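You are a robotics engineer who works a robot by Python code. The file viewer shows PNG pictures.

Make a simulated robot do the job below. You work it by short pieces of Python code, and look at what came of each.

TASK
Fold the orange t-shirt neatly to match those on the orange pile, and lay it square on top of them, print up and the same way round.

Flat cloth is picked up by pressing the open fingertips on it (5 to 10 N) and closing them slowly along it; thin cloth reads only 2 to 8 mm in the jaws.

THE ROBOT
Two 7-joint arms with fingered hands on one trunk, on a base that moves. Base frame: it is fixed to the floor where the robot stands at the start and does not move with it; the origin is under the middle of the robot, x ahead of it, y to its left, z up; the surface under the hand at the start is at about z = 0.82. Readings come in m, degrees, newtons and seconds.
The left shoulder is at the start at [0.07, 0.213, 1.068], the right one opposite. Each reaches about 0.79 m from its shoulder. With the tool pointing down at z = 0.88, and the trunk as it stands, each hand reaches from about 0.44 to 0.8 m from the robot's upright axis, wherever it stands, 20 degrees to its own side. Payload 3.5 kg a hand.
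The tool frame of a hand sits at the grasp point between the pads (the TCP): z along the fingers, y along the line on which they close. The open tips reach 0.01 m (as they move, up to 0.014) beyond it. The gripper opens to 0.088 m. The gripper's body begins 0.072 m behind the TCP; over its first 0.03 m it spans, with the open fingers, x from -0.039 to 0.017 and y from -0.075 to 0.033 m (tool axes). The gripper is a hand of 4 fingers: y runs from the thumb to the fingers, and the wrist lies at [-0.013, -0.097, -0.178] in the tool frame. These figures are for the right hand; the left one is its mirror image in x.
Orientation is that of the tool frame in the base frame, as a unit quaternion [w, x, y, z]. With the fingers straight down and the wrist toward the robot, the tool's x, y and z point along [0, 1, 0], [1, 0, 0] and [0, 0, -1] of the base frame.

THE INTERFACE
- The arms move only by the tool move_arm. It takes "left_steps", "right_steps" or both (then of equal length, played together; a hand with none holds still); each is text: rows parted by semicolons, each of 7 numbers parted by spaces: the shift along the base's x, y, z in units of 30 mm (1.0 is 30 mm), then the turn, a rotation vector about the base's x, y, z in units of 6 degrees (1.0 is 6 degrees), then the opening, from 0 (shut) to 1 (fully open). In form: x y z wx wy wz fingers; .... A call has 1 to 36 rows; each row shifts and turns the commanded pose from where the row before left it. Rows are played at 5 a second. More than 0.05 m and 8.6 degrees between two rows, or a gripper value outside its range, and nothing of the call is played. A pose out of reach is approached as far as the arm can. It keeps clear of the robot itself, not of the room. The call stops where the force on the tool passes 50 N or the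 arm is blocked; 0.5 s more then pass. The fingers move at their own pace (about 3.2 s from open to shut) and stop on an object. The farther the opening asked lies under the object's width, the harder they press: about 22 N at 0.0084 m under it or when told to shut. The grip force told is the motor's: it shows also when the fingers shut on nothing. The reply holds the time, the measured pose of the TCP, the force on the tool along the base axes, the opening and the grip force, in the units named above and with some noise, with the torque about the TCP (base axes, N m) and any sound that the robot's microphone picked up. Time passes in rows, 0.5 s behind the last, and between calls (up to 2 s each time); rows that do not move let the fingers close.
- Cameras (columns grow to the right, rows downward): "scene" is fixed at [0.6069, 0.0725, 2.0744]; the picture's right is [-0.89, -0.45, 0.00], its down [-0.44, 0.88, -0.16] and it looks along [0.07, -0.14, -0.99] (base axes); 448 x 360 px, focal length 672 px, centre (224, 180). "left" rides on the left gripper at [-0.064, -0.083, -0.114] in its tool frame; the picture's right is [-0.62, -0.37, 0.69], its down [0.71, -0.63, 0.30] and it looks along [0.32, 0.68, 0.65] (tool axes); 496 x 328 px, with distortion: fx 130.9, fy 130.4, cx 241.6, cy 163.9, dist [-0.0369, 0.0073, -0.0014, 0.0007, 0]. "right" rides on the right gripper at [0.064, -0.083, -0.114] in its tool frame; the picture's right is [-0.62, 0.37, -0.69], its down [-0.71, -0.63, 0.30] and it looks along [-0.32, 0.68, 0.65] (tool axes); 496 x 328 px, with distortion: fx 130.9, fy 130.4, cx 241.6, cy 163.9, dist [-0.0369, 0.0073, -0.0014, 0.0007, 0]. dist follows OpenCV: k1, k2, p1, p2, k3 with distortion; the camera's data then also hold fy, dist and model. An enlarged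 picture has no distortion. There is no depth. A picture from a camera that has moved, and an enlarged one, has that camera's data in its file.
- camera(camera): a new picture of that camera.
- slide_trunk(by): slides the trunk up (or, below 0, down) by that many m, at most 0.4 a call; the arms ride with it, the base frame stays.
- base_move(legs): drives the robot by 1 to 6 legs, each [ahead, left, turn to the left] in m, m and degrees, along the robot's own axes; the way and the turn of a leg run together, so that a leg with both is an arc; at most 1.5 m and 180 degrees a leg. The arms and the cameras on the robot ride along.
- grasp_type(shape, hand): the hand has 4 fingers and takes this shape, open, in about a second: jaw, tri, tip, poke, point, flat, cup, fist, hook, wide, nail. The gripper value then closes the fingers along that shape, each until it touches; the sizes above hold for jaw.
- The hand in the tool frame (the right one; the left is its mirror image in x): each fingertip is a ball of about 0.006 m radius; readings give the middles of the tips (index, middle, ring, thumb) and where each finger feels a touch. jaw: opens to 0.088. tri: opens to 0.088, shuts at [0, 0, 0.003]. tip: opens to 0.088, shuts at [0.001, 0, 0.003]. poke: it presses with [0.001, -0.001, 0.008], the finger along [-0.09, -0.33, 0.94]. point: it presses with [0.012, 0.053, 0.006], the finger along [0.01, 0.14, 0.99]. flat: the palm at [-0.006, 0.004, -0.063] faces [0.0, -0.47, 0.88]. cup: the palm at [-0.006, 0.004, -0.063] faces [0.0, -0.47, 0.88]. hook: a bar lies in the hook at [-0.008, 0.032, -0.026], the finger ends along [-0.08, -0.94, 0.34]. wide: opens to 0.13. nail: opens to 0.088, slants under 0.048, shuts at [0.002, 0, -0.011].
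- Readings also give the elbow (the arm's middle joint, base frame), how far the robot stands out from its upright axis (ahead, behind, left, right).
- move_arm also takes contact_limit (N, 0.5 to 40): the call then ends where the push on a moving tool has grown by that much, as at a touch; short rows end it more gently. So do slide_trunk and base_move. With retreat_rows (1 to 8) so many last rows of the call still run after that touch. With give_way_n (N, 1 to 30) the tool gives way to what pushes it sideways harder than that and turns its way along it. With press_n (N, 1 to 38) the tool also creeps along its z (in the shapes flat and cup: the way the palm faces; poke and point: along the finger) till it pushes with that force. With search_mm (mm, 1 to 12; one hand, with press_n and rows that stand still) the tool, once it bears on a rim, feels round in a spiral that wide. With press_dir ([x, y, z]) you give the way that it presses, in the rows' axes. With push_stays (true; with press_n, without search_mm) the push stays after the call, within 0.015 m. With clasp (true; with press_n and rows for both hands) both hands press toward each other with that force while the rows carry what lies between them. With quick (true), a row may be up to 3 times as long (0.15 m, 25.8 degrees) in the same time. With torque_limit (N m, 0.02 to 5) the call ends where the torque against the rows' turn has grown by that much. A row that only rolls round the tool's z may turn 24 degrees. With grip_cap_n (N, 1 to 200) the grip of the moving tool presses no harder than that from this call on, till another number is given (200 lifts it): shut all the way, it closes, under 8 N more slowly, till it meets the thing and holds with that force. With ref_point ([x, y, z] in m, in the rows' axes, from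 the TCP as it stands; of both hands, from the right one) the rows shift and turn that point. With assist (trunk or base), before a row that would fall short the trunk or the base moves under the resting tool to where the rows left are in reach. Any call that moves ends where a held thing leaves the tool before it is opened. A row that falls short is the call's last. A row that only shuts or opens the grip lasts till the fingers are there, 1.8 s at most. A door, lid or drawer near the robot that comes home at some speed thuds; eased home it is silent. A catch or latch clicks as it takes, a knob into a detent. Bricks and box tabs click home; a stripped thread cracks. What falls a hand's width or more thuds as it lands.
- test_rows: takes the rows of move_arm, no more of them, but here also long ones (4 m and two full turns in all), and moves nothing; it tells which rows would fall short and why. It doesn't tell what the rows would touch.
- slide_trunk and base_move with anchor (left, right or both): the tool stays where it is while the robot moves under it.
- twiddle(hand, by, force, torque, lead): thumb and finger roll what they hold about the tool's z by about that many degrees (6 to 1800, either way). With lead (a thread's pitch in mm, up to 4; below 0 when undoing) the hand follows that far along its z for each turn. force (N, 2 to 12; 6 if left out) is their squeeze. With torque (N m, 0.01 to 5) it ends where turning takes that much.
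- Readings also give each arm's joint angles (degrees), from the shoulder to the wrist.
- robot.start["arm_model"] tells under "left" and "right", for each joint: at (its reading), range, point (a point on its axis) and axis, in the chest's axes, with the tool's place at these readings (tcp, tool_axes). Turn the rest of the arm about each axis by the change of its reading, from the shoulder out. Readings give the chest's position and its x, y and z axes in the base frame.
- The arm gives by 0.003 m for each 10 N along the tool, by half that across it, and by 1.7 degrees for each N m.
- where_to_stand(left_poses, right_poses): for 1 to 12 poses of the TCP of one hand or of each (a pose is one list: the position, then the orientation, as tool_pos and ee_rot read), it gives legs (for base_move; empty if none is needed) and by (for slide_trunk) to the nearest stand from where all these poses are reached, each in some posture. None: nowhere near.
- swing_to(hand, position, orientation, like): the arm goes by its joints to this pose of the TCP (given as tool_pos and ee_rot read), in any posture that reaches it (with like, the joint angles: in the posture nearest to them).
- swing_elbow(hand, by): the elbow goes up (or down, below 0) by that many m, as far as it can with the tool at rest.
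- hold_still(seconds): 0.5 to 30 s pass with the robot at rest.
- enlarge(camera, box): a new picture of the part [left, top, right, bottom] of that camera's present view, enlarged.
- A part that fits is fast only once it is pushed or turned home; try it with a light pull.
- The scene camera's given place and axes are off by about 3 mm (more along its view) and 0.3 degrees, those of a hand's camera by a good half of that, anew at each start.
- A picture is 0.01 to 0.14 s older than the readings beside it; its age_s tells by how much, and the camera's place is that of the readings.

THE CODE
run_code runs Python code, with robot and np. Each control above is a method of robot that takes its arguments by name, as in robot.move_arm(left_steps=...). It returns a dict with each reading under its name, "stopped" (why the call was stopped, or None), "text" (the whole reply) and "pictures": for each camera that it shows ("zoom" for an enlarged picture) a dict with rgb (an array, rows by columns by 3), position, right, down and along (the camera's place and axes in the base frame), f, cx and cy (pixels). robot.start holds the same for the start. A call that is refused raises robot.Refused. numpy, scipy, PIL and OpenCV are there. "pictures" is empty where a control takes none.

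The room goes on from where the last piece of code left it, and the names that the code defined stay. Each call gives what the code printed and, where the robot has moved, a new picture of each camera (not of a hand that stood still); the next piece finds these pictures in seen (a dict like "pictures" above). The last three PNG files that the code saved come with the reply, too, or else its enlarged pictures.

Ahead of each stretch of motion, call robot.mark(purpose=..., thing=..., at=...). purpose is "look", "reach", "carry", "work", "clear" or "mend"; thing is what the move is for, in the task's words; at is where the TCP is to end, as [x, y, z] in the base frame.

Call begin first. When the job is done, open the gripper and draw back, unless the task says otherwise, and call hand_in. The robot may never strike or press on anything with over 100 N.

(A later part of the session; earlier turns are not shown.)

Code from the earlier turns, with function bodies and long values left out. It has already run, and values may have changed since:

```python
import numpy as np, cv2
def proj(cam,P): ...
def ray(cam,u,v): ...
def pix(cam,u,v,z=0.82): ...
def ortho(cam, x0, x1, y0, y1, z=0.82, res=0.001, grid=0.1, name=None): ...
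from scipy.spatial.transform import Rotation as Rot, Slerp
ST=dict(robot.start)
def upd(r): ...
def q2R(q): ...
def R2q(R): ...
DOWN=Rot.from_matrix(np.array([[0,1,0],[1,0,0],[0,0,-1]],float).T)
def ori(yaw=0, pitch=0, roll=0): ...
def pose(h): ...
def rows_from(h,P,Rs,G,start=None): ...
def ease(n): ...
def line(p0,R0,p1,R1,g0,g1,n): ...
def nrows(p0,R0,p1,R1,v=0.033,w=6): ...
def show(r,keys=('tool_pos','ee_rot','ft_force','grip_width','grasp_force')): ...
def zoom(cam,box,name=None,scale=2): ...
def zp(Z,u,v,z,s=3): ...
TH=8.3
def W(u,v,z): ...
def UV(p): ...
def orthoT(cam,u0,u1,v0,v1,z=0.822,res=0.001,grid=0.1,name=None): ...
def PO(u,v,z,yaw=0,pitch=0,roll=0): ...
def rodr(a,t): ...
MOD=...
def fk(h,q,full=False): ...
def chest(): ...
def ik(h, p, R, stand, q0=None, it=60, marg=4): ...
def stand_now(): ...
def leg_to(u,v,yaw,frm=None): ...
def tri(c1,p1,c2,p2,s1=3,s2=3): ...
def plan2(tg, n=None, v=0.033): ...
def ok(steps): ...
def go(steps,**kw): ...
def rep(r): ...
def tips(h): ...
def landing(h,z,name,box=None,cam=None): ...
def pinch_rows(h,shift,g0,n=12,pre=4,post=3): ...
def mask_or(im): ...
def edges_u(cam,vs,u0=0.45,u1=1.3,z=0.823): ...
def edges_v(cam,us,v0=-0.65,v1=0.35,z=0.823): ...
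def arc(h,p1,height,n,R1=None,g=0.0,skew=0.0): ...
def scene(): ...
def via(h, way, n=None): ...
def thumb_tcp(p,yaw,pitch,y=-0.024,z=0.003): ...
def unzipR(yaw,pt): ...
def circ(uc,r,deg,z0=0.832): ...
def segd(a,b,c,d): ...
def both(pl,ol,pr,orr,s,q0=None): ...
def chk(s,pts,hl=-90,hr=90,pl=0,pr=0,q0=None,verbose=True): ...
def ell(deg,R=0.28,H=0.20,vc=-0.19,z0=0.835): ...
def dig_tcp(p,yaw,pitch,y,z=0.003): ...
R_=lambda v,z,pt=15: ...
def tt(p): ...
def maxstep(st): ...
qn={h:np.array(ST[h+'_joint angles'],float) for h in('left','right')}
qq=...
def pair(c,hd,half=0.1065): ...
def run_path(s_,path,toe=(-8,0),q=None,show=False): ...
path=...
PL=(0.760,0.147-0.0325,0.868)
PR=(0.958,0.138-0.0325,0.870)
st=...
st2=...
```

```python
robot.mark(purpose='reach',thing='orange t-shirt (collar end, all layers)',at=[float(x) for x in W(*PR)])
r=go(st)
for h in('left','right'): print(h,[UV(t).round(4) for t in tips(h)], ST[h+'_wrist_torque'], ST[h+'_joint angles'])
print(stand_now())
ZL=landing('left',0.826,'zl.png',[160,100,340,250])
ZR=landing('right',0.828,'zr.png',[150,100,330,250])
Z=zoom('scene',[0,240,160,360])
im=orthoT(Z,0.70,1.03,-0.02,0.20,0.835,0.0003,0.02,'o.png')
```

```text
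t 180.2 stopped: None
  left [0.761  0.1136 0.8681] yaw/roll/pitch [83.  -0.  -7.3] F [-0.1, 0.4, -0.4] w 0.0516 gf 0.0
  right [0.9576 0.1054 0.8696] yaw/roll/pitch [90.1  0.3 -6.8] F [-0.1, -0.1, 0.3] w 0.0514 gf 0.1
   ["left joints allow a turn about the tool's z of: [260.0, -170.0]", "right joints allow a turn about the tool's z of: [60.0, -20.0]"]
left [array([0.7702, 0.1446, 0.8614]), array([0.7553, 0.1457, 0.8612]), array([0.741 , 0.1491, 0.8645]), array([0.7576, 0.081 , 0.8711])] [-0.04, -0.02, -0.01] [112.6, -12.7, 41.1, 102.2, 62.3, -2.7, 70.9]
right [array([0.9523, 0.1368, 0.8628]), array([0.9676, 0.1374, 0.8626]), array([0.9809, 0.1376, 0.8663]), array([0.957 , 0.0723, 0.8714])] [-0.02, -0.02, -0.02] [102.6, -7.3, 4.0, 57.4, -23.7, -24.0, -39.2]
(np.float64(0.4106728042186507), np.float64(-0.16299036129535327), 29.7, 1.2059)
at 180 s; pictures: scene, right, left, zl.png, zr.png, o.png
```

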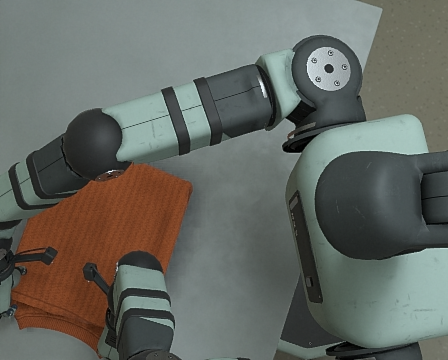

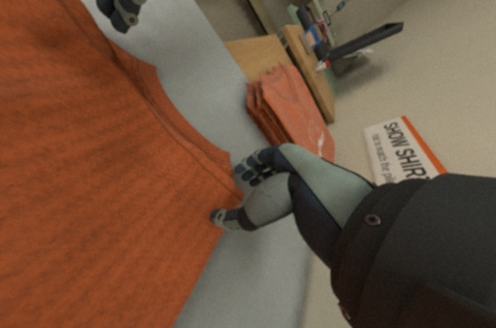

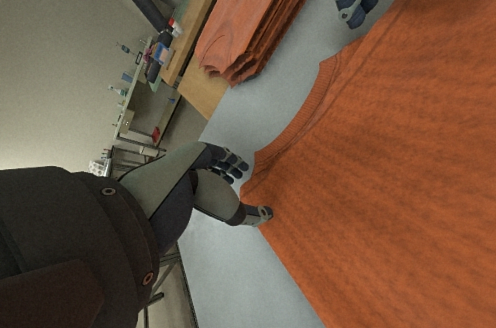

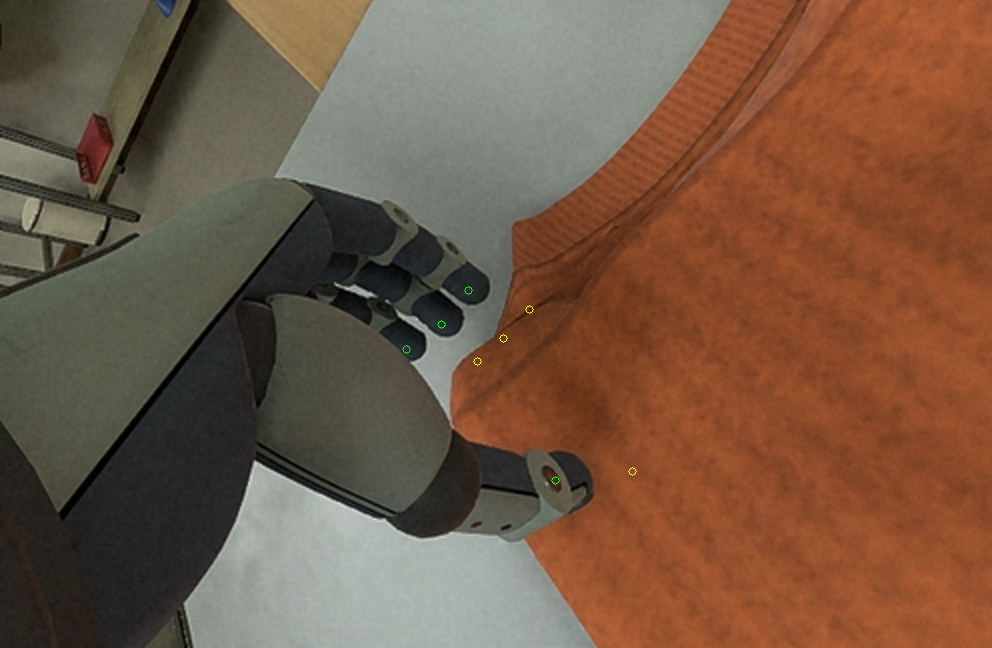

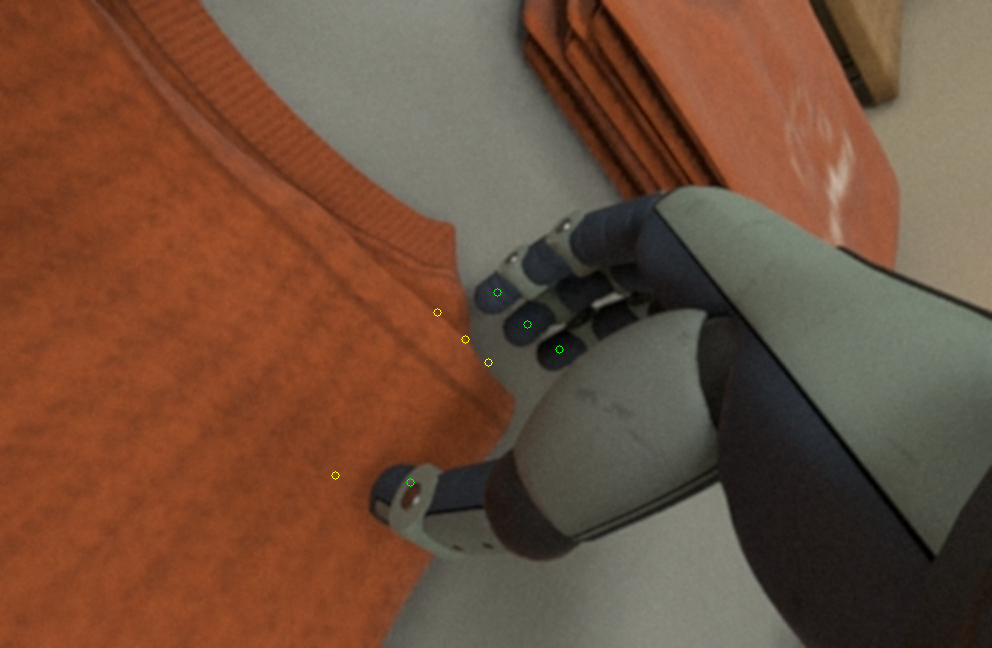

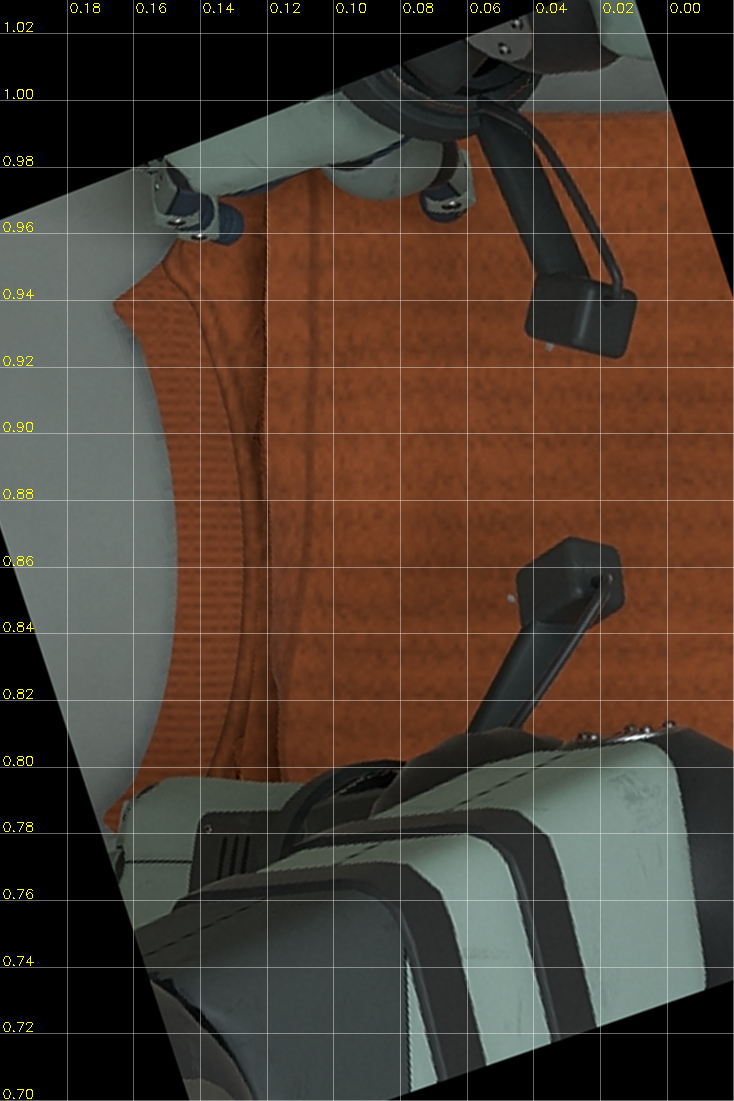

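```python
for nm,Zc,pts in (('L',ZL,[((513,226),.823),((513,270),.823),((503,318),.823),((497,338),.823),((520,320),.838),((570,290),.838),((460,368),.84)]),
                  ('R',ZR,[((452,226),.825),((457,272),.825),((466,318),.825),((472,343),.825),((400,279),.84),((440,316),.84),((513,402),.842)])):
    for p,z in pts: print(nm,p,UV(zp(Zc,p[0],p[1],z,2)).round(4))
```

```text
L (513, 226) [0.789  0.1763 0.823 ]
L (513, 270) [0.776  0.1634 0.823 ]
L (503, 318) [0.7596 0.1536 0.823 ]
L (497, 338) [0.7522 0.1503 0.823 ]
L (520, 320) [0.7686 0.1374 0.838 ]
L (570, 290) [0.788  0.1292 0.838 ]
L (460, 368) [0.7402 0.144  0.84  ]
R (452, 226) [0.9364 0.1709 0.825 ]
R (457, 272) [0.9497 0.1576 0.825 ]
R (466, 318) [0.9639 0.1461 0.825 ]
R (472, 343) [0.9719 0.1403 0.825 ]
R (400, 279) [0.9306 0.1279 0.84  ]
R (440, 316) [0.9494 0.1292 0.84  ]
R (513, 402) [0.9902 0.1252 0.842 ]
at 180 s; pictures: none, as the robot has not moved
```

```python
st={'left_steps':via('left',[(3,(0.764,0.1165,0.846),(83,-7),0.6),(10,(0.764,0.1165,0.831),(83,-7),0.6)]),
    'right_steps':via('right',[(3,(0.955,0.1060,0.8485),(90,-7),0.6),(10,(0.955,0.1060,0.8335),(90,-7),0.6)])}
robot.mark(purpose='reach',thing='orange t-shirt (collar end, all layers)',at=[float(x) for x in W(0.955,0.106,0.836)])
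T0={h:np.array(ST[h+'_wrist_torque']) for h in('left','right')}; F0={h:np.array(ST[h+'_ft_force']) for h in('left','right')}
r=go(st,contact_limit=3)
def bal():
    for h in('left','right'):
        F=np.array(ST[h+'_ft_force'])-F0[h]; T=np.array(ST[h+'_wrist_torque'])-T0[h]
        print(h,'tips',[UV(t).round(4) for t in tips(h)],'F uvz',UV(F).round(1),'T uvz',UV(T).round(3))
bal(); print(r['text'])
```

```text
t 182.8 stopped: stopped in row 9 (left hand): the force on the tool changed by as much as was asked; the commanded pose now lies on the row's line, as far along as the tool got
  left [0.7638 0.117  0.8358] yaw/roll/pitch [82.9  0.3 -6.9] F [-0.3, 0.4, 1.5] w 0.0535 gf 0.1
  right [0.9551 0.1062 0.8377] yaw/roll/pitch [90.1 -0.2 -7.1] F [-0.1, 0.4, 1.4] w 0.0542 gf 0.0
   ["left joints allow a turn about the tool's z of: [280.0, -60.0]", "right joints allow a turn about the tool's z of: [60.0, -20.0]", "stopped in row 9 (left hand): the force on the tool changed by as much as was asked; the commanded pose now lies on the row's line, as far along as the tool got"]
left tips [array([0.7728, 0.1477, 0.8278]), array([0.7588, 0.1495, 0.8294]), array([0.7438, 0.1524, 0.8326]), array([0.7604, 0.0843, 0.8385])] F uvz [-0.2  0.   1.9] T uvz [-0.011 -0.008  0.   ]
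right tips [array([0.9498, 0.1376, 0.8306]), array([0.9651, 0.1382, 0.8306]), array([0.9784, 0.1385, 0.8343]), array([0.9555, 0.0729, 0.8393])] F uvz [0.1 0.5 1.1] T uvz [-0.059  0.009  0.02 ]
time: 182.8
left_tool_pos: [0.7389, 0.226, 0.8358]
left_ee_rot: [-0.002, -0.011, 0.998, -0.06]
left_ft_force: [-0.3, 0.4, 1.5]
left_wrist_torque: [-0.05, -0.03, -0.01]
left_grip_width: 0.0535
left_grasp_force: 0.1
left_shape: jaw
left_fingertips: [[-0.0052, 0.0323, 0.0041], [0.0089, 0.0322, 0.0026], [0.0242, 0.0329, -0.0006], [-0.0006, -0.0329, 0.0012]]
left_joint angles: [107.1, -14.8, 37.5, 97.3, 61.0, -0.7, 70.1]
left_elbow: [0.63, 0.204, 1.2669]
right_tool_pos: [0.9298, 0.243, 0.8377]
right_ee_rot: [0.006, -0.073, 0.995, -0.062]
right_ft_force: [-0.1, 0.4, 1.4]
right_wrist_torque: [-0.08, -0.02, 0.0]
right_grip_width: 0.0542
right_grasp_force: 0.0
right_shape: jaw
right_fingertips: [[0.0053, 0.032, 0.0031], [-0.01, 0.0326, 0.0031], [-0.0233, 0.0324, -0.0006], [-0.0003, -0.0333, 0.0026]]
right_joint angles: [97.3, -8.0, 3.5, 53.3, -22.6, -22.9, -40.0]
right_elbow: [0.8218, -0.0141, 1.2149]
left joints allow a turn about the tool's z of: [280.0, -60.0]
right joints allow a turn about the tool's z of: [60.0, -20.0]
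trunk travel left (down, up): [-0.769, 0.071]
robot x, y, heading: [0.4299, -0.102, 38.0]
stands out: [0.66, 0.26, 0.28, 0.27]
chest position: [0.434, -0.1002, 1.2059]
chest axes: [[0.7904, 0.6125, -0.0035], [-0.6125, 0.7904, 0.0004], [0.003, 0.0019, 1.0]]
stopped in row 9 (left hand): the force on the tool changed by as much as was asked; the commanded pose now lies on the row's line, as far along as the tool got
at 183 s; pictures: scene, right, left
```

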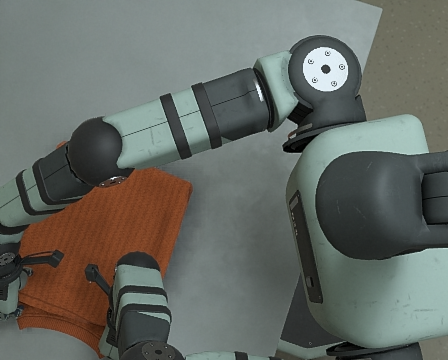

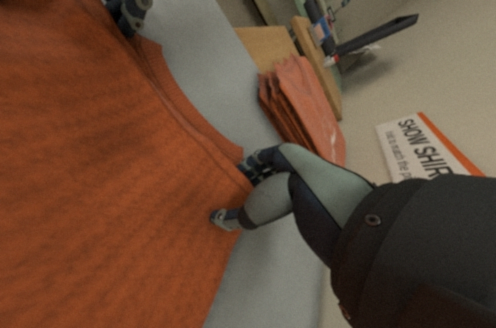

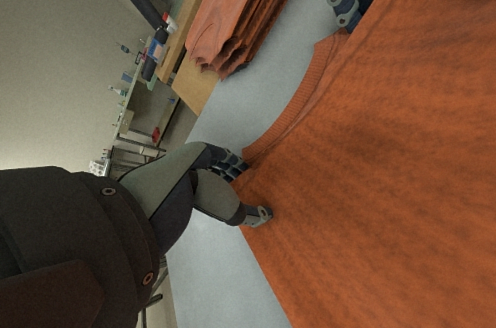

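```python
def pitch_rv(h,dp):
    # rotation vector (base frame, deg) for a pitch change dp about the hand's x axis
    p,R=pose(h); e=(Rot.from_euler('z',-TH,degrees=True)*R*DOWN.inv()).as_euler('ZXY',degrees=True)
    return (ori(TH+e[0],-e[2]+dp)*ori(TH+e[0],-e[2]).inv()).as_rotvec(degrees=True)
def prow(h,dp,g,d=(0,0,0)):
    w=pitch_rv(h,dp)/6; d=np.array(d)/0.03
    return f'{d[0]:.4f} {d[1]:.4f} {d[2]:.4f} {w[0]:.4f} {w[1]:.4f} {w[2]:.4f} {g:.3f}'
robot.mark(purpose='work',thing='orange t-shirt (pinch all layers at the collar end)',at=[float(x) for x in W(0.955,0.106,0.836)])
st={'left_steps':'; '.join([prow('left',-0.4,0.6)]*2+[prow('left',0,0.6)]*4),'right_steps':'; '.join([prow('right',-1.0,0.6)]*2+[prow('right',0,0.6)]*4)}
r=go(st,press_n=8,press_dir=[0,0,-1],push_stays=True); bal()
print([l for l in r['text'].split('\n') if 'mean' in l or 'touch' in l or 'press' in l])
```

```text
t 184.5 stopped: None
  left [0.7634 0.1181 0.8346] yaw/roll/pitch [83.   0.1 -6.9] F [0.0, 0.8, 7.3] w 0.0485 gf 5.9
  right [0.9548 0.1077 0.8357] yaw/roll/pitch [90.1 -0.3 -8.7] F [-1.0, 0.7, 8.4] w 0.0396 gf 0.4
   ["left joints allow a turn about the tool's z of: [280.0, -60.0]", "right joints allow a turn about the tool's z of: [50.0, -20.0]"]
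left tips [array([0.7718, 0.1453, 0.8281]), array([0.7575, 0.1484, 0.8278]), array([0.7429, 0.1489, 0.8307]), array([0.7599, 0.0904, 0.8357])] F uvz [0.2 0.4 7.7] T uvz [ 0.083 -0.053 -0.01 ]
right tips [array([0.9498, 0.1301, 0.829 ]), array([0.9653, 0.1307, 0.8292]), array([0.9779, 0.1258, 0.8325]), array([0.9552, 0.0791, 0.8369])] F uvz [-0.8  0.9  8.1] T uvz [0.035 0.035 0.01 ]
['left_mean force: [0.45, 0.21, 7.64]', 'left_still pressing with: 8', 'right_mean force: [-0.69, 0.69, 6.98]', 'right_still pressing with: 8']
at 185 s; pictures: scene, right, left
```

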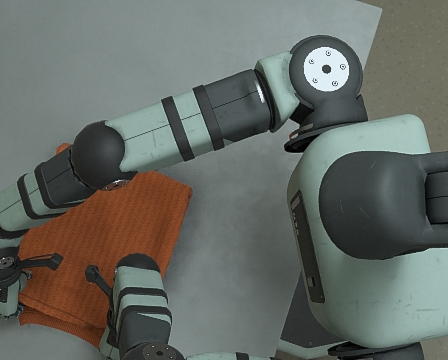

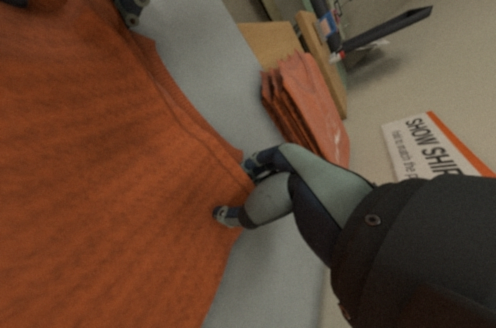

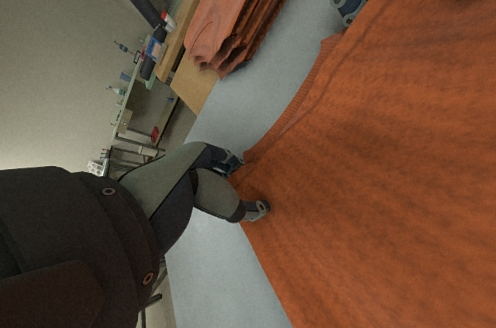

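```python
ZL=zoom('left',[190,120,310,240],'zl0.png',2)
def close_rows(h,g0,p0,n=12):
    rows=[]; pc=p0
    for i in range(n):
        g=g0*(1-(i+1)/n); s_=max(0.013+0.088*g,0.025)
        p=min(p0,-np.degrees(np.arcsin(0.0072/s_)))
        rows.append(prow(h,p-pc,g)); pc=p
    print(h,'end pitch',round(pc,1))
    return '; '.join(rows+[prow(h,0,0)]*3)
st={'left_steps':close_rows('left',0.52,-7.2),'right_steps':close_rows('right',0.44,-8.7)}
r=go(st,press_n=8,press_dir=[0,0,-1]); bal()
print([l for l in r['text'].split('\n') if 'mean' in l or 'touch' in l or 'press' in l])
ZL=zoom('left',[190,110,320,240],'zl.png',2)
ZR=zoom('right',[170,110,300,240],'zr.png',2)
Z=zoom('scene',[0,240,160,360],'z.png',2)
```

```text
left end pitch -16.7
right end pitch -16.7
t 188.9 stopped: None
  left [0.7636 0.1188 0.833 ] yaw/roll/pitch [ 83.3   0.2 -16.9] F [0.2, 1.9, 7.8] w 0.0062 gf 22.5
  right [0.9545 0.1076 0.8361] yaw/roll/pitch [ 90.1  -0.1 -17. ] F [-1.2, 0.3, 9.0] w 0.0065 gf 21.9
   ["left joints allow a turn about the tool's z of: [280.0, -170.0]", "right joints allow a turn about the tool's z of: [40.0, -10.0]"]
left tips [array([0.776 , 0.1227, 0.829 ]), array([0.7539, 0.1272, 0.8283]), array([0.7405, 0.1274, 0.8312]), array([0.7659, 0.1099, 0.8341])] F uvz [0.5 1.4 8.2] T uvz [-0.011 -0.008  0.02 ]
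right tips [array([0.9532, 0.1132, 0.8311]), array([0.9642, 0.1128, 0.8311]), array([0.9777, 0.1124, 0.8343]), array([0.9551, 0.0973, 0.8387])] F uvz [-1.   0.6  8.7] T uvz [-0.133 -0.011  0.05 ]
['left_mean force: [0.3, 1.47, 8.33]', 'right_mean force: [-0.86, 0.69, 8.49]']
at 191 s; pictures: scene, right, left, zl.png, zr.png, z.png
```

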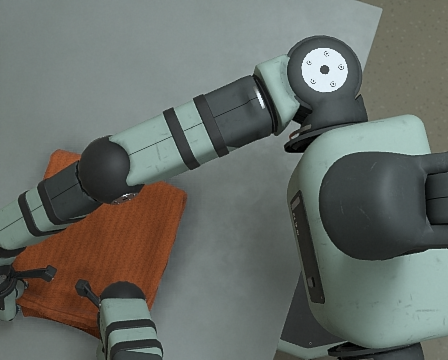

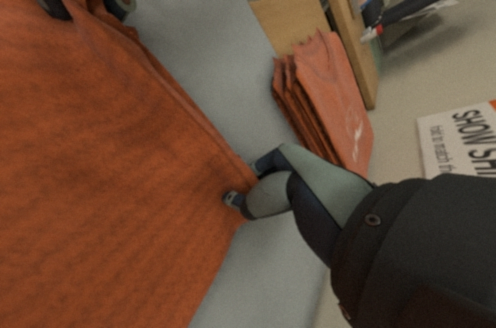

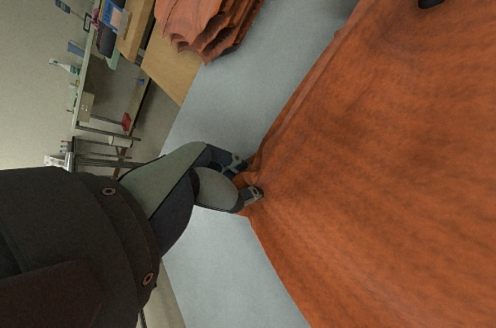

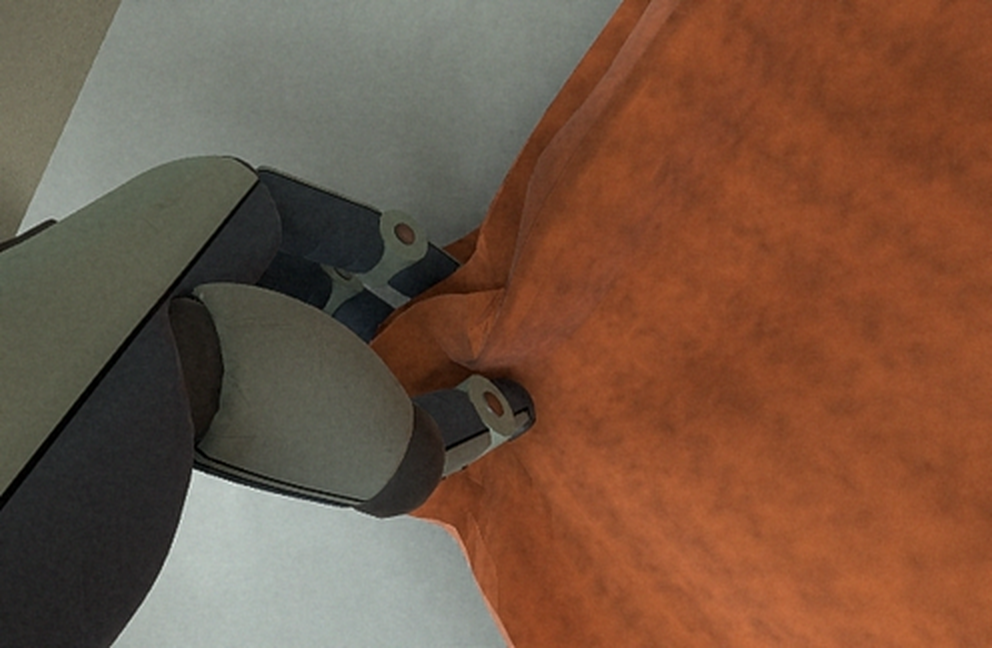

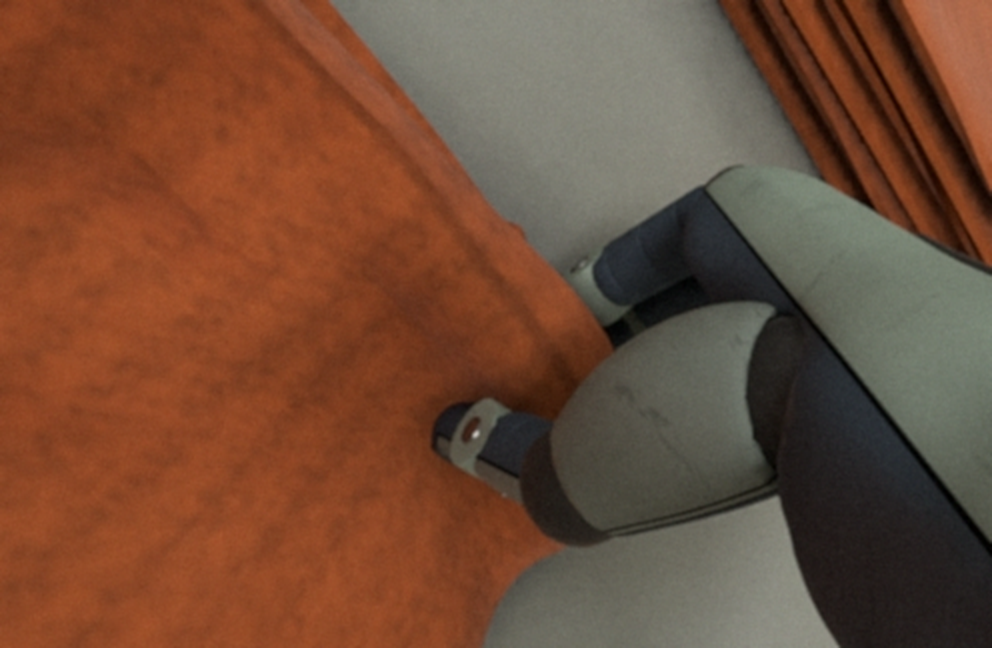

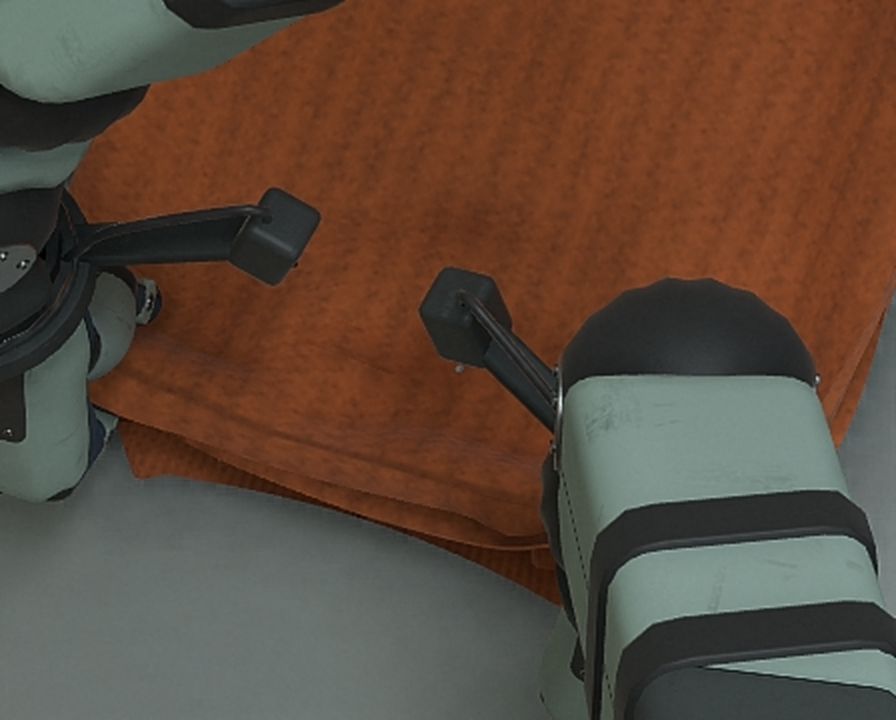

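```python
pl=UV(pose('left')[0]); pr=UV(pose('right')[0]); print(pl,pr)
st={'left_steps':via('left',[(7,(pl[0]-0.001,pl[1],0.885),(83,-10),0)]),'right_steps':via('right',[(7,(pr[0]+0.001,pr[1],0.8875),(90,-10),0)])}
robot.mark(purpose='carry',thing='folded orange t-shirt',at=[float(x) for x in W(pr[0],pr[1],0.8875)])
if ok(st): r=go(st)
ZL=zoom('left',[170,10,420,300],'zl.png',2)
ZR=zoom('right',[60,0,310,290],'zr.png',2)
Z=zoom('scene',[0,240,160,360],'z.png',2)
```

```text
[0.7636 0.1188 0.833 ] [0.9545 0.1076 0.8361]
t 192.7 stopped: None
  left [0.7633 0.1174 0.8818] yaw/roll/pitch [ 82.7  -0.  -10.3] F [0.3, 0.2, -0.6] w 0.0017 gf 21.5
  right [0.9563 0.1063 0.8829] yaw/roll/pitch [ 89.9   0.2 -10.2] F [-0.8, -0.2, -0.1] w 0.0 gf 22.2
   ["left joints allow a turn about the tool's z of: [270.0, -140.0]", "right joints allow a turn about the tool's z of: [50.0, -20.0]"]
at 193 s; pictures: scene, right, left, zl.png, zr.png, z.png
```

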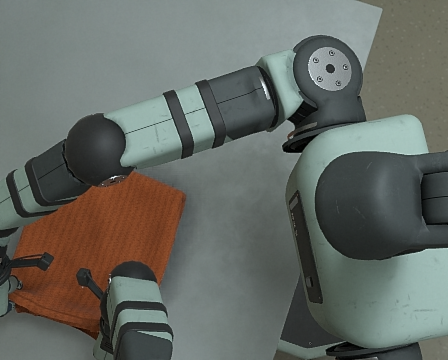

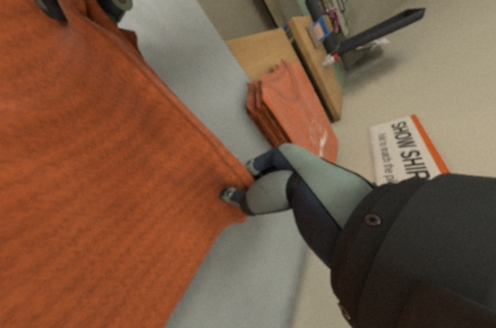

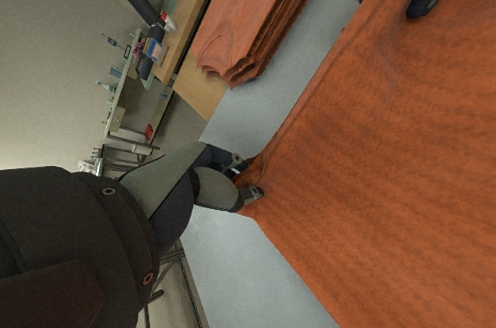

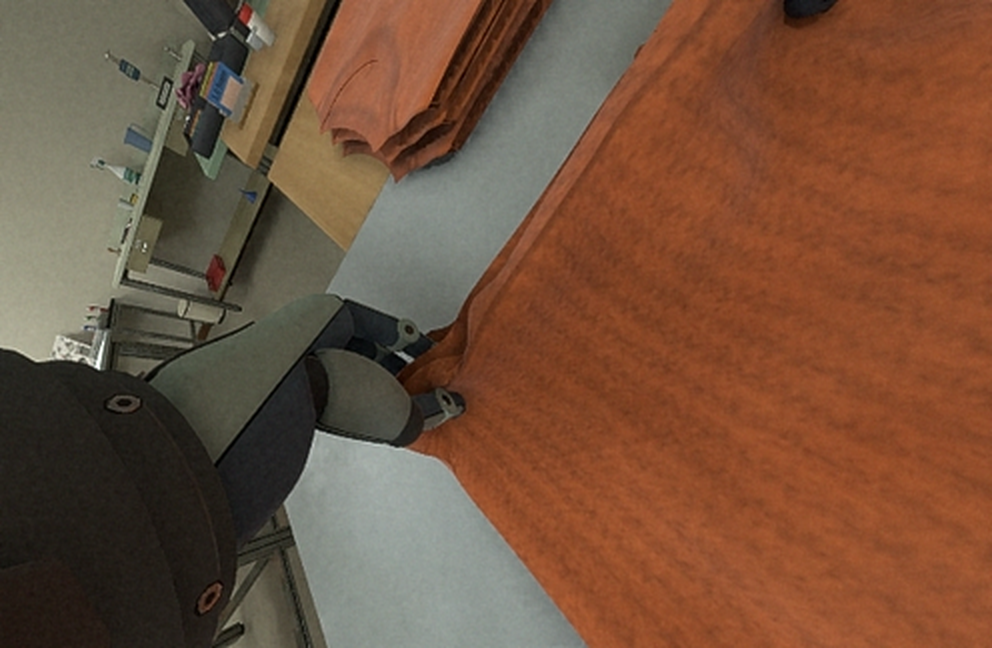

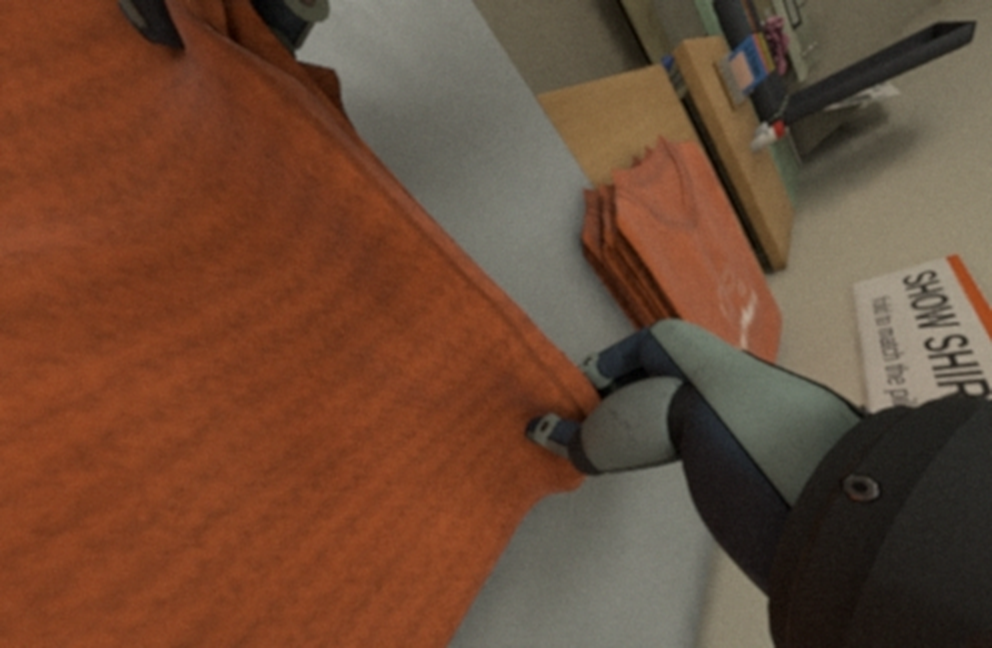

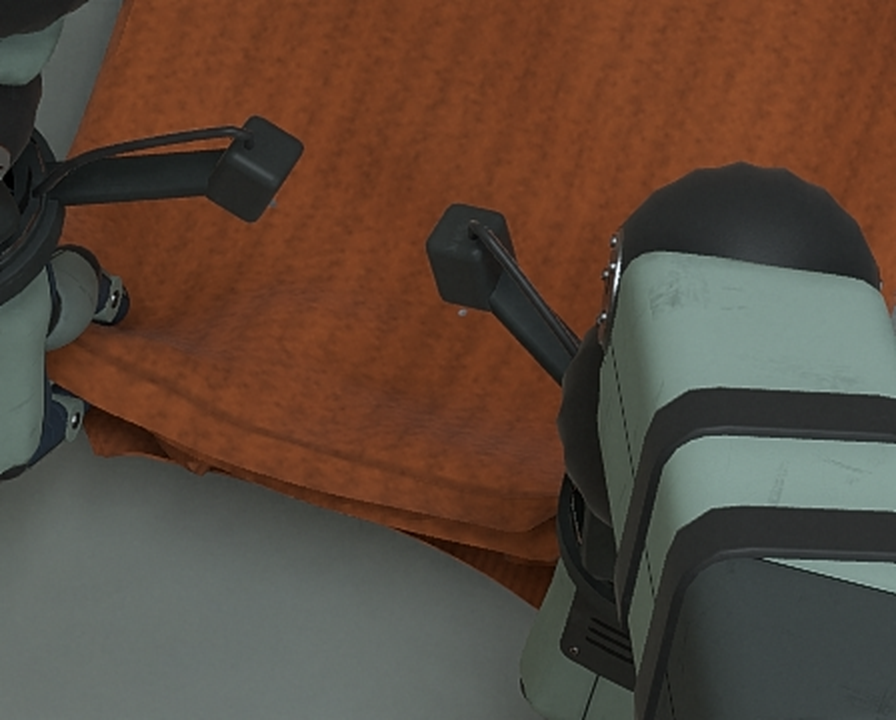

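```python
print('far tip',tri(Z,(95,456),ZL,(638,46),2,2))
for z in (0.823,0.85,0.865,0.88):
    print(z,'near tip by right cam',UV(zp(ZR,336,69,z,2)).round(3),' far tip by scene',UV(zp(Z,95,456,z,2)).round(3),'scene near edge',UV(zp(Z,538,608,z,2)).round(3))
for h in('left','right'): print(h,[UV(t).round(4) for t in tips(h)])
Za=zoom('right',[80,0,170,70],'za.png',2)
Zb=zoom('left',[215,130,295,210],'zb.png',2)
Zc=zoom('scene',[0,290,60,340],'zc.png',2)
```

```text
far tip (array([0.9378, 0.1347, 0.8905]), 0.0039)
0.823 near tip by right cam [0.725 0.193 0.823]  far tip by scene [0.958 0.142 0.823] scene near edge [0.804 0.142 0.823]
0.85 near tip by right cam [0.749 0.172 0.85 ]  far tip by scene [0.95  0.138 0.85 ] scene near edge [0.8   0.139 0.85 ]
0.865 near tip by right cam [0.762 0.16  0.865]  far tip by scene [0.946 0.137 0.865] scene near edge [0.797 0.137 0.865]
0.88 near tip by right cam [0.776 0.148 0.88 ]  far tip by scene [0.942 0.135 0.88 ] scene near edge [0.795 0.135 0.88 ]
left [array([0.7756, 0.1202, 0.878 ]), array([0.7556, 0.1248, 0.8768]), array([0.7397, 0.1232, 0.8805]), array([0.7651, 0.1076, 0.8799])]
right [array([0.9527, 0.1138, 0.8778]), array([0.9665, 0.1108, 0.879 ]), array([0.9803, 0.1069, 0.8807]), array([0.9544, 0.0985, 0.8828])]
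at 193 s; pictures: za.png, zb.png, zc.png
```

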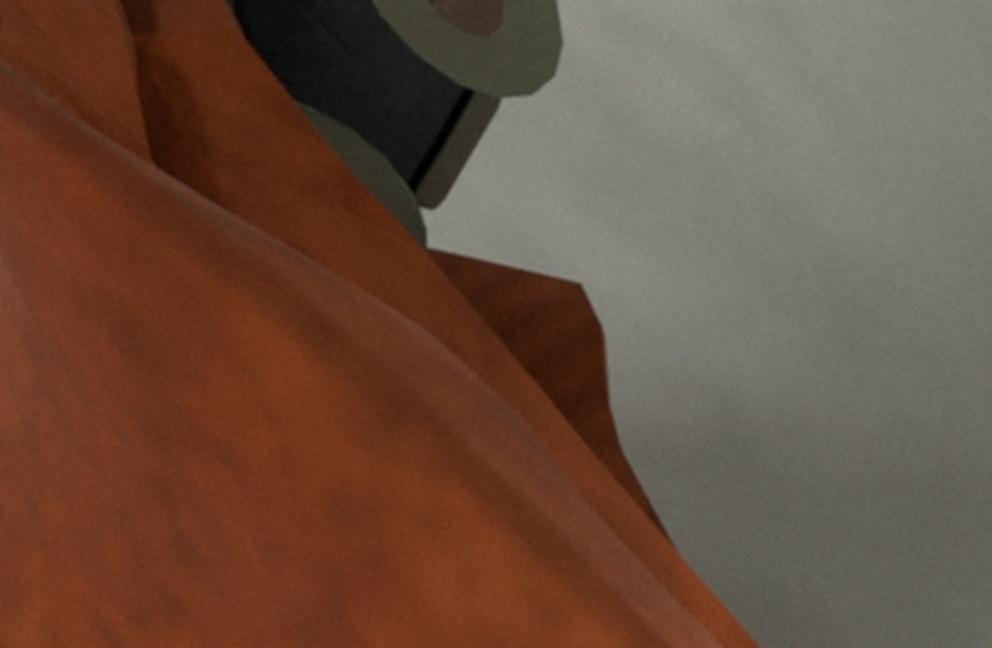

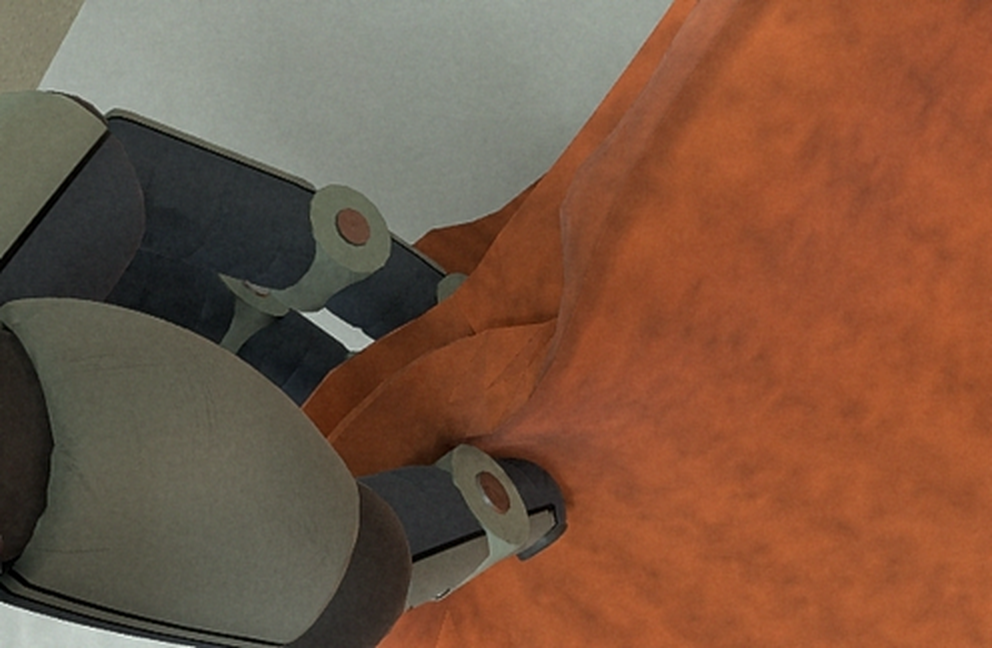

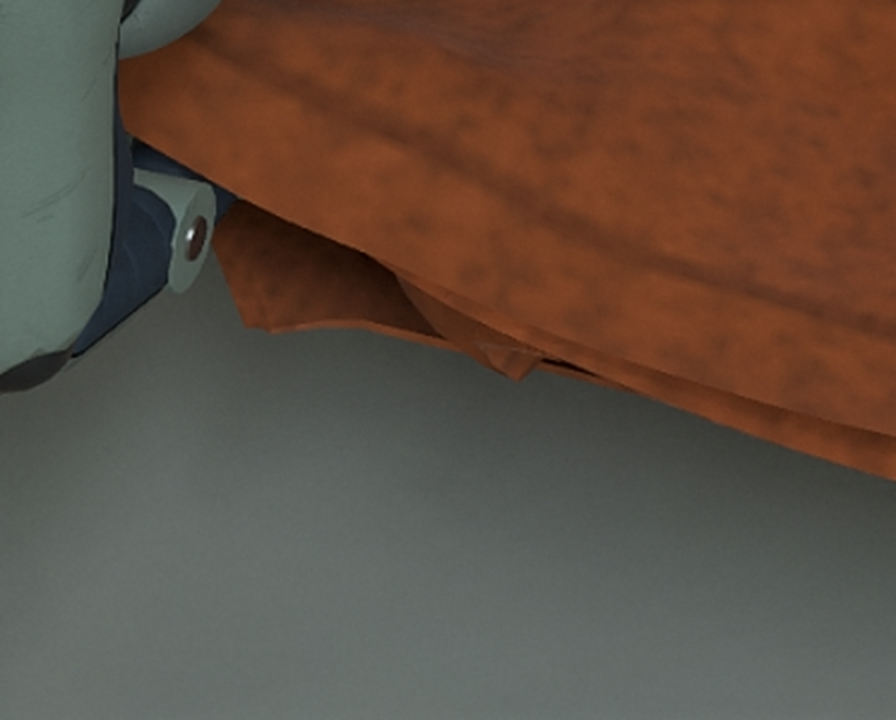

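```python
HALF=0.0972
def pp(c,hd,skew):
    # skew: (along heading, up) offset of the left hand against the right
    a,b=pair(c,hd,HALF); f=np.array([np.cos(np.radians(hd)),np.sin(np.radians(hd)),0])
    d=0.5*(skew[0]*f+np.array([0,0,skew[1]])); return a+d,b-d
def pair_rows(way):
    L=[];R_=[]
    for n,c,hd,p,skew,toe in way:
        a,b=pp(c,hd,skew); L.append((n,tuple(a),(hd+toe,p),0)); R_.append((n,tuple(b),(hd,p),0))
    return {'left_steps':via('left',L),'right_steps':via('right',R_)}
way=[(6,(0.859,0.105,0.965),89,-4,(0.009,0.003),-8),(12,(0.856,0.09,1.055),80,6,(0.005,0.008),-8),(18,(0.85,0.083,1.14),62,20,(0.0,0.010),-6),(25,(0.85,0.085,1.20),45,33,(0,0.010),-4)]
st=pair_rows(way); print(maxstep(st)); print(robot.test_rows(**st)['text'])
qn={h:np.array(ST[h+'_joint angles'],float) for h in('left','right')}
def sim(s_,path,q,show=False):
    out=''
    for c,hd,p in path:
        a,b=pair(c,hd,HALF); e,d,q,ee=both(a,(hd-4,p),b,(hd,p),s_,q)
        out+=f' ({c[0]:.2f},{c[2]:.2f},{p}):'+('ok' if e<0.002 else 'L%.3f R%.3f'%ee)
        if show: print('   ',c,hd,p,q['left'].round(),q['right'].round(),round(d,3))
    print(np.round(s_,3),out); return q
q1=sim(stand_now(),[(w[1],w[2],w[3]) for w in way],qn,True)
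lay=[((1.0,0.45,1.2),0,35),((1.1,0.42,1.2),0,40),((1.21,0.416,1.17),0,45),((1.15,0.416,1.12),0,45),((1.05,0.416,1.03),0,45),((0.98,0.416,0.95),0,50),((0.945,0.416,0.89),0,55),((0.90,0.416,0.885),0,45),((0.92,0.416,0.89),0,10),((0.86,0.416,0.89),0,-10)]
for s_ in [(0.47,0.63,-15,1.206),(0.50,0.63,-15,1.206),(0.50,0.62,-8,1.206),(0.53,0.63,-15,1.206),(0.47,0.62,-5,1.206)]:
    sim(s_,lay,q1,s_[0]==0.50 and s_[2]==-15)
```

```text
{'left_steps': (25, np.float64(0.0186), np.float64(3.85)), 'right_steps': (25, np.float64(0.0177), np.float64(4.17))}
every row is in reach
left fingertips at the last pose, as now bent (base frame): [[0.763, 0.261, 1.205], [0.748, 0.276, 1.206], [0.734, 0.283, 1.206], [0.749, 0.258, 1.198]]
right fingertips at the last pose, as now bent (base frame): [[0.907, 0.158, 1.196], [0.916, 0.148, 1.196], [0.926, 0.134, 1.194], [0.9, 0.145, 1.189]]
    (0.859, 0.105, 0.965) 89 -4 [127. -13.  48. 105.  68. -15.  70.] [116.  -5.   5.  67. -26. -26. -36.] 0.186
    (0.856, 0.09, 1.055) 80 6 [142. -14.  54. 111.  73. -18.  63.] [134.   1.   5.  88. -28. -14. -34.] 0.194
    (0.85, 0.083, 1.14) 62 20 [156.  -8.  56. 122.  73.  -6.  51.] [155.   4.   4. 112. -22.   8. -25.] 0.194
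    (0.85, 0.085, 1.2) 45 33 [162.   2.  53. 131.  68.  15.  39.] [166.  13.  22. 127.  10.  27. -10.] 0.194
[ 0.411 -0.163 29.7    1.206]  (0.86,0.96,-4):ok (0.86,1.05,6):ok (0.85,1.14,20):ok (0.85,1.20,33):ok
[  0.47    0.63  -15.      1.206]  (1.00,1.20,35):ok (1.10,1.20,40):ok (1.21,1.17,45):ok (1.15,1.12,45):ok (1.05,1.03,45):L0.007 R0.000 (0.98,0.95,50):L0.069 R0.000 (0.94,0.89,55):L0.020 R0.000 (0.90,0.89,45):L0.023 R0.000 (0.92,0.89,10):ok (0.86,0.89,-10):L0.002 R0.000
    (1.0, 0.45, 1.2) 0 35 [158.  -6.  54. 121.  69.  15.  39.] [163.  20.  15. 124.   3.  27. -22.] 0.194
    (1.1, 0.42, 1.2) 0 40 [145.  -9.  43.  99.  60.  24.  24.] [146.  18.  17. 101.  -4.  25. -28.] 0.194
    (1.21, 0.416, 1.17) 0 45 [129. -10.  30.  76.  46.  29.  11.] [124.  10.  20.  69.  -8.  21. -27.] 0.194
    (1.15, 0.416, 1.12) 0 45 [128. -12.  35.  89.  60.  38.  27.] [127.  15.  16.  89. -15.  35. -33.] 0.194
    (1.05, 0.416, 1.03) 0 45 [120. -19.  39. 103.  80.  44.  52.] [122.  17.   2. 109. -48.  54. -57.] 0.194
    (0.98, 0.416, 0.95) 0 50 [109. -19.  37. 104.  80.  53.  55.] [  89.   40.   23.  110.  -80.   42. -113.] 0.194
    (0.945, 0.416, 0.89) 0 55 [ 79.  -1.  43. 100.  -0. 111. -42.] [  58.   47.   49.  102.  -80.   23. -125.] 0.194
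    (0.9, 0.416, 0.885) 0 45 [ 75.   4.  51. 109.  -0. 111. -48.] [  62.   55.   45.  116.  -75.   27. -130.] 0.194
    (0.92, 0.416, 0.89) 0 10 [ 48.  18.  95. 114. -11. 105. -99.] [ 98.  56.  51. 121.  17.  40. -65.] 0.194
    (0.86, 0.416, 0.89) 0 -10 [  24.    8.  124.  116.    0.  111. -114.] [107.  52.  53. 123.  46.  24. -43.] 0.194
[  0.5     0.63  -15.      1.206]  (1.00,1.20,35):ok (1.10,1.20,40):ok (1.21,1.17,45):ok (1.15,1.12,45):ok (1.05,1.03,45):L0.023 R0.000 (0.98,0.95,50):L0.087 R0.000 (0.94,0.89,55):L0.038 R0.000 (0.90,0.89,45):L0.041 R0.000 (0.92,0.89,10):ok (0.86,0.89,-10):L0.012 R0.000
[ 0.5    0.62  -8.     1.206]  (1.00,1.20,35):ok (1.10,1.20,40):ok (1.21,1.17,45):ok (1.15,1.12,45):ok (1.05,1.03,45):L0.019 R0.000 (0.98,0.95,50):L0.078 R0.000 (0.94,0.89,55):L0.023 R0.000 (0.90,0.89,45):L0.026 R0.000 (0.92,0.89,10):ok (0.86,0.89,-10):L0.004 R0.000
[  0.53    0.63  -15.      1.206]  (1.00,1.20,35):ok (1.10,1.20,40):ok (1.21,1.17,45):ok (1.15,1.12,45):ok (1.05,1.03,45):L0.038 R0.000 (0.98,0.95,50):L0.103 R0.000 (0.94,0.89,55):L0.138 R0.000 (0.90,0.89,45):L0.135 R0.000 (0.92,0.89,10):L0.011 R0.000 (0.86,0.89,-10):ok
[ 0.47   0.62  -5.     1.206]  (1.00,1.20,35):ok (1.10,1.20,40):ok (1.21,1.17,45):ok (1.15,1.12,45):ok (1.05,1.03,45):ok (0.98,0.95,50):ok (0.94,0.89,55):ok (0.90,0.89,45):ok (0.92,0.89,10):ok (0.86,0.89,-10):ok
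at 193 s; pictures: scene
```

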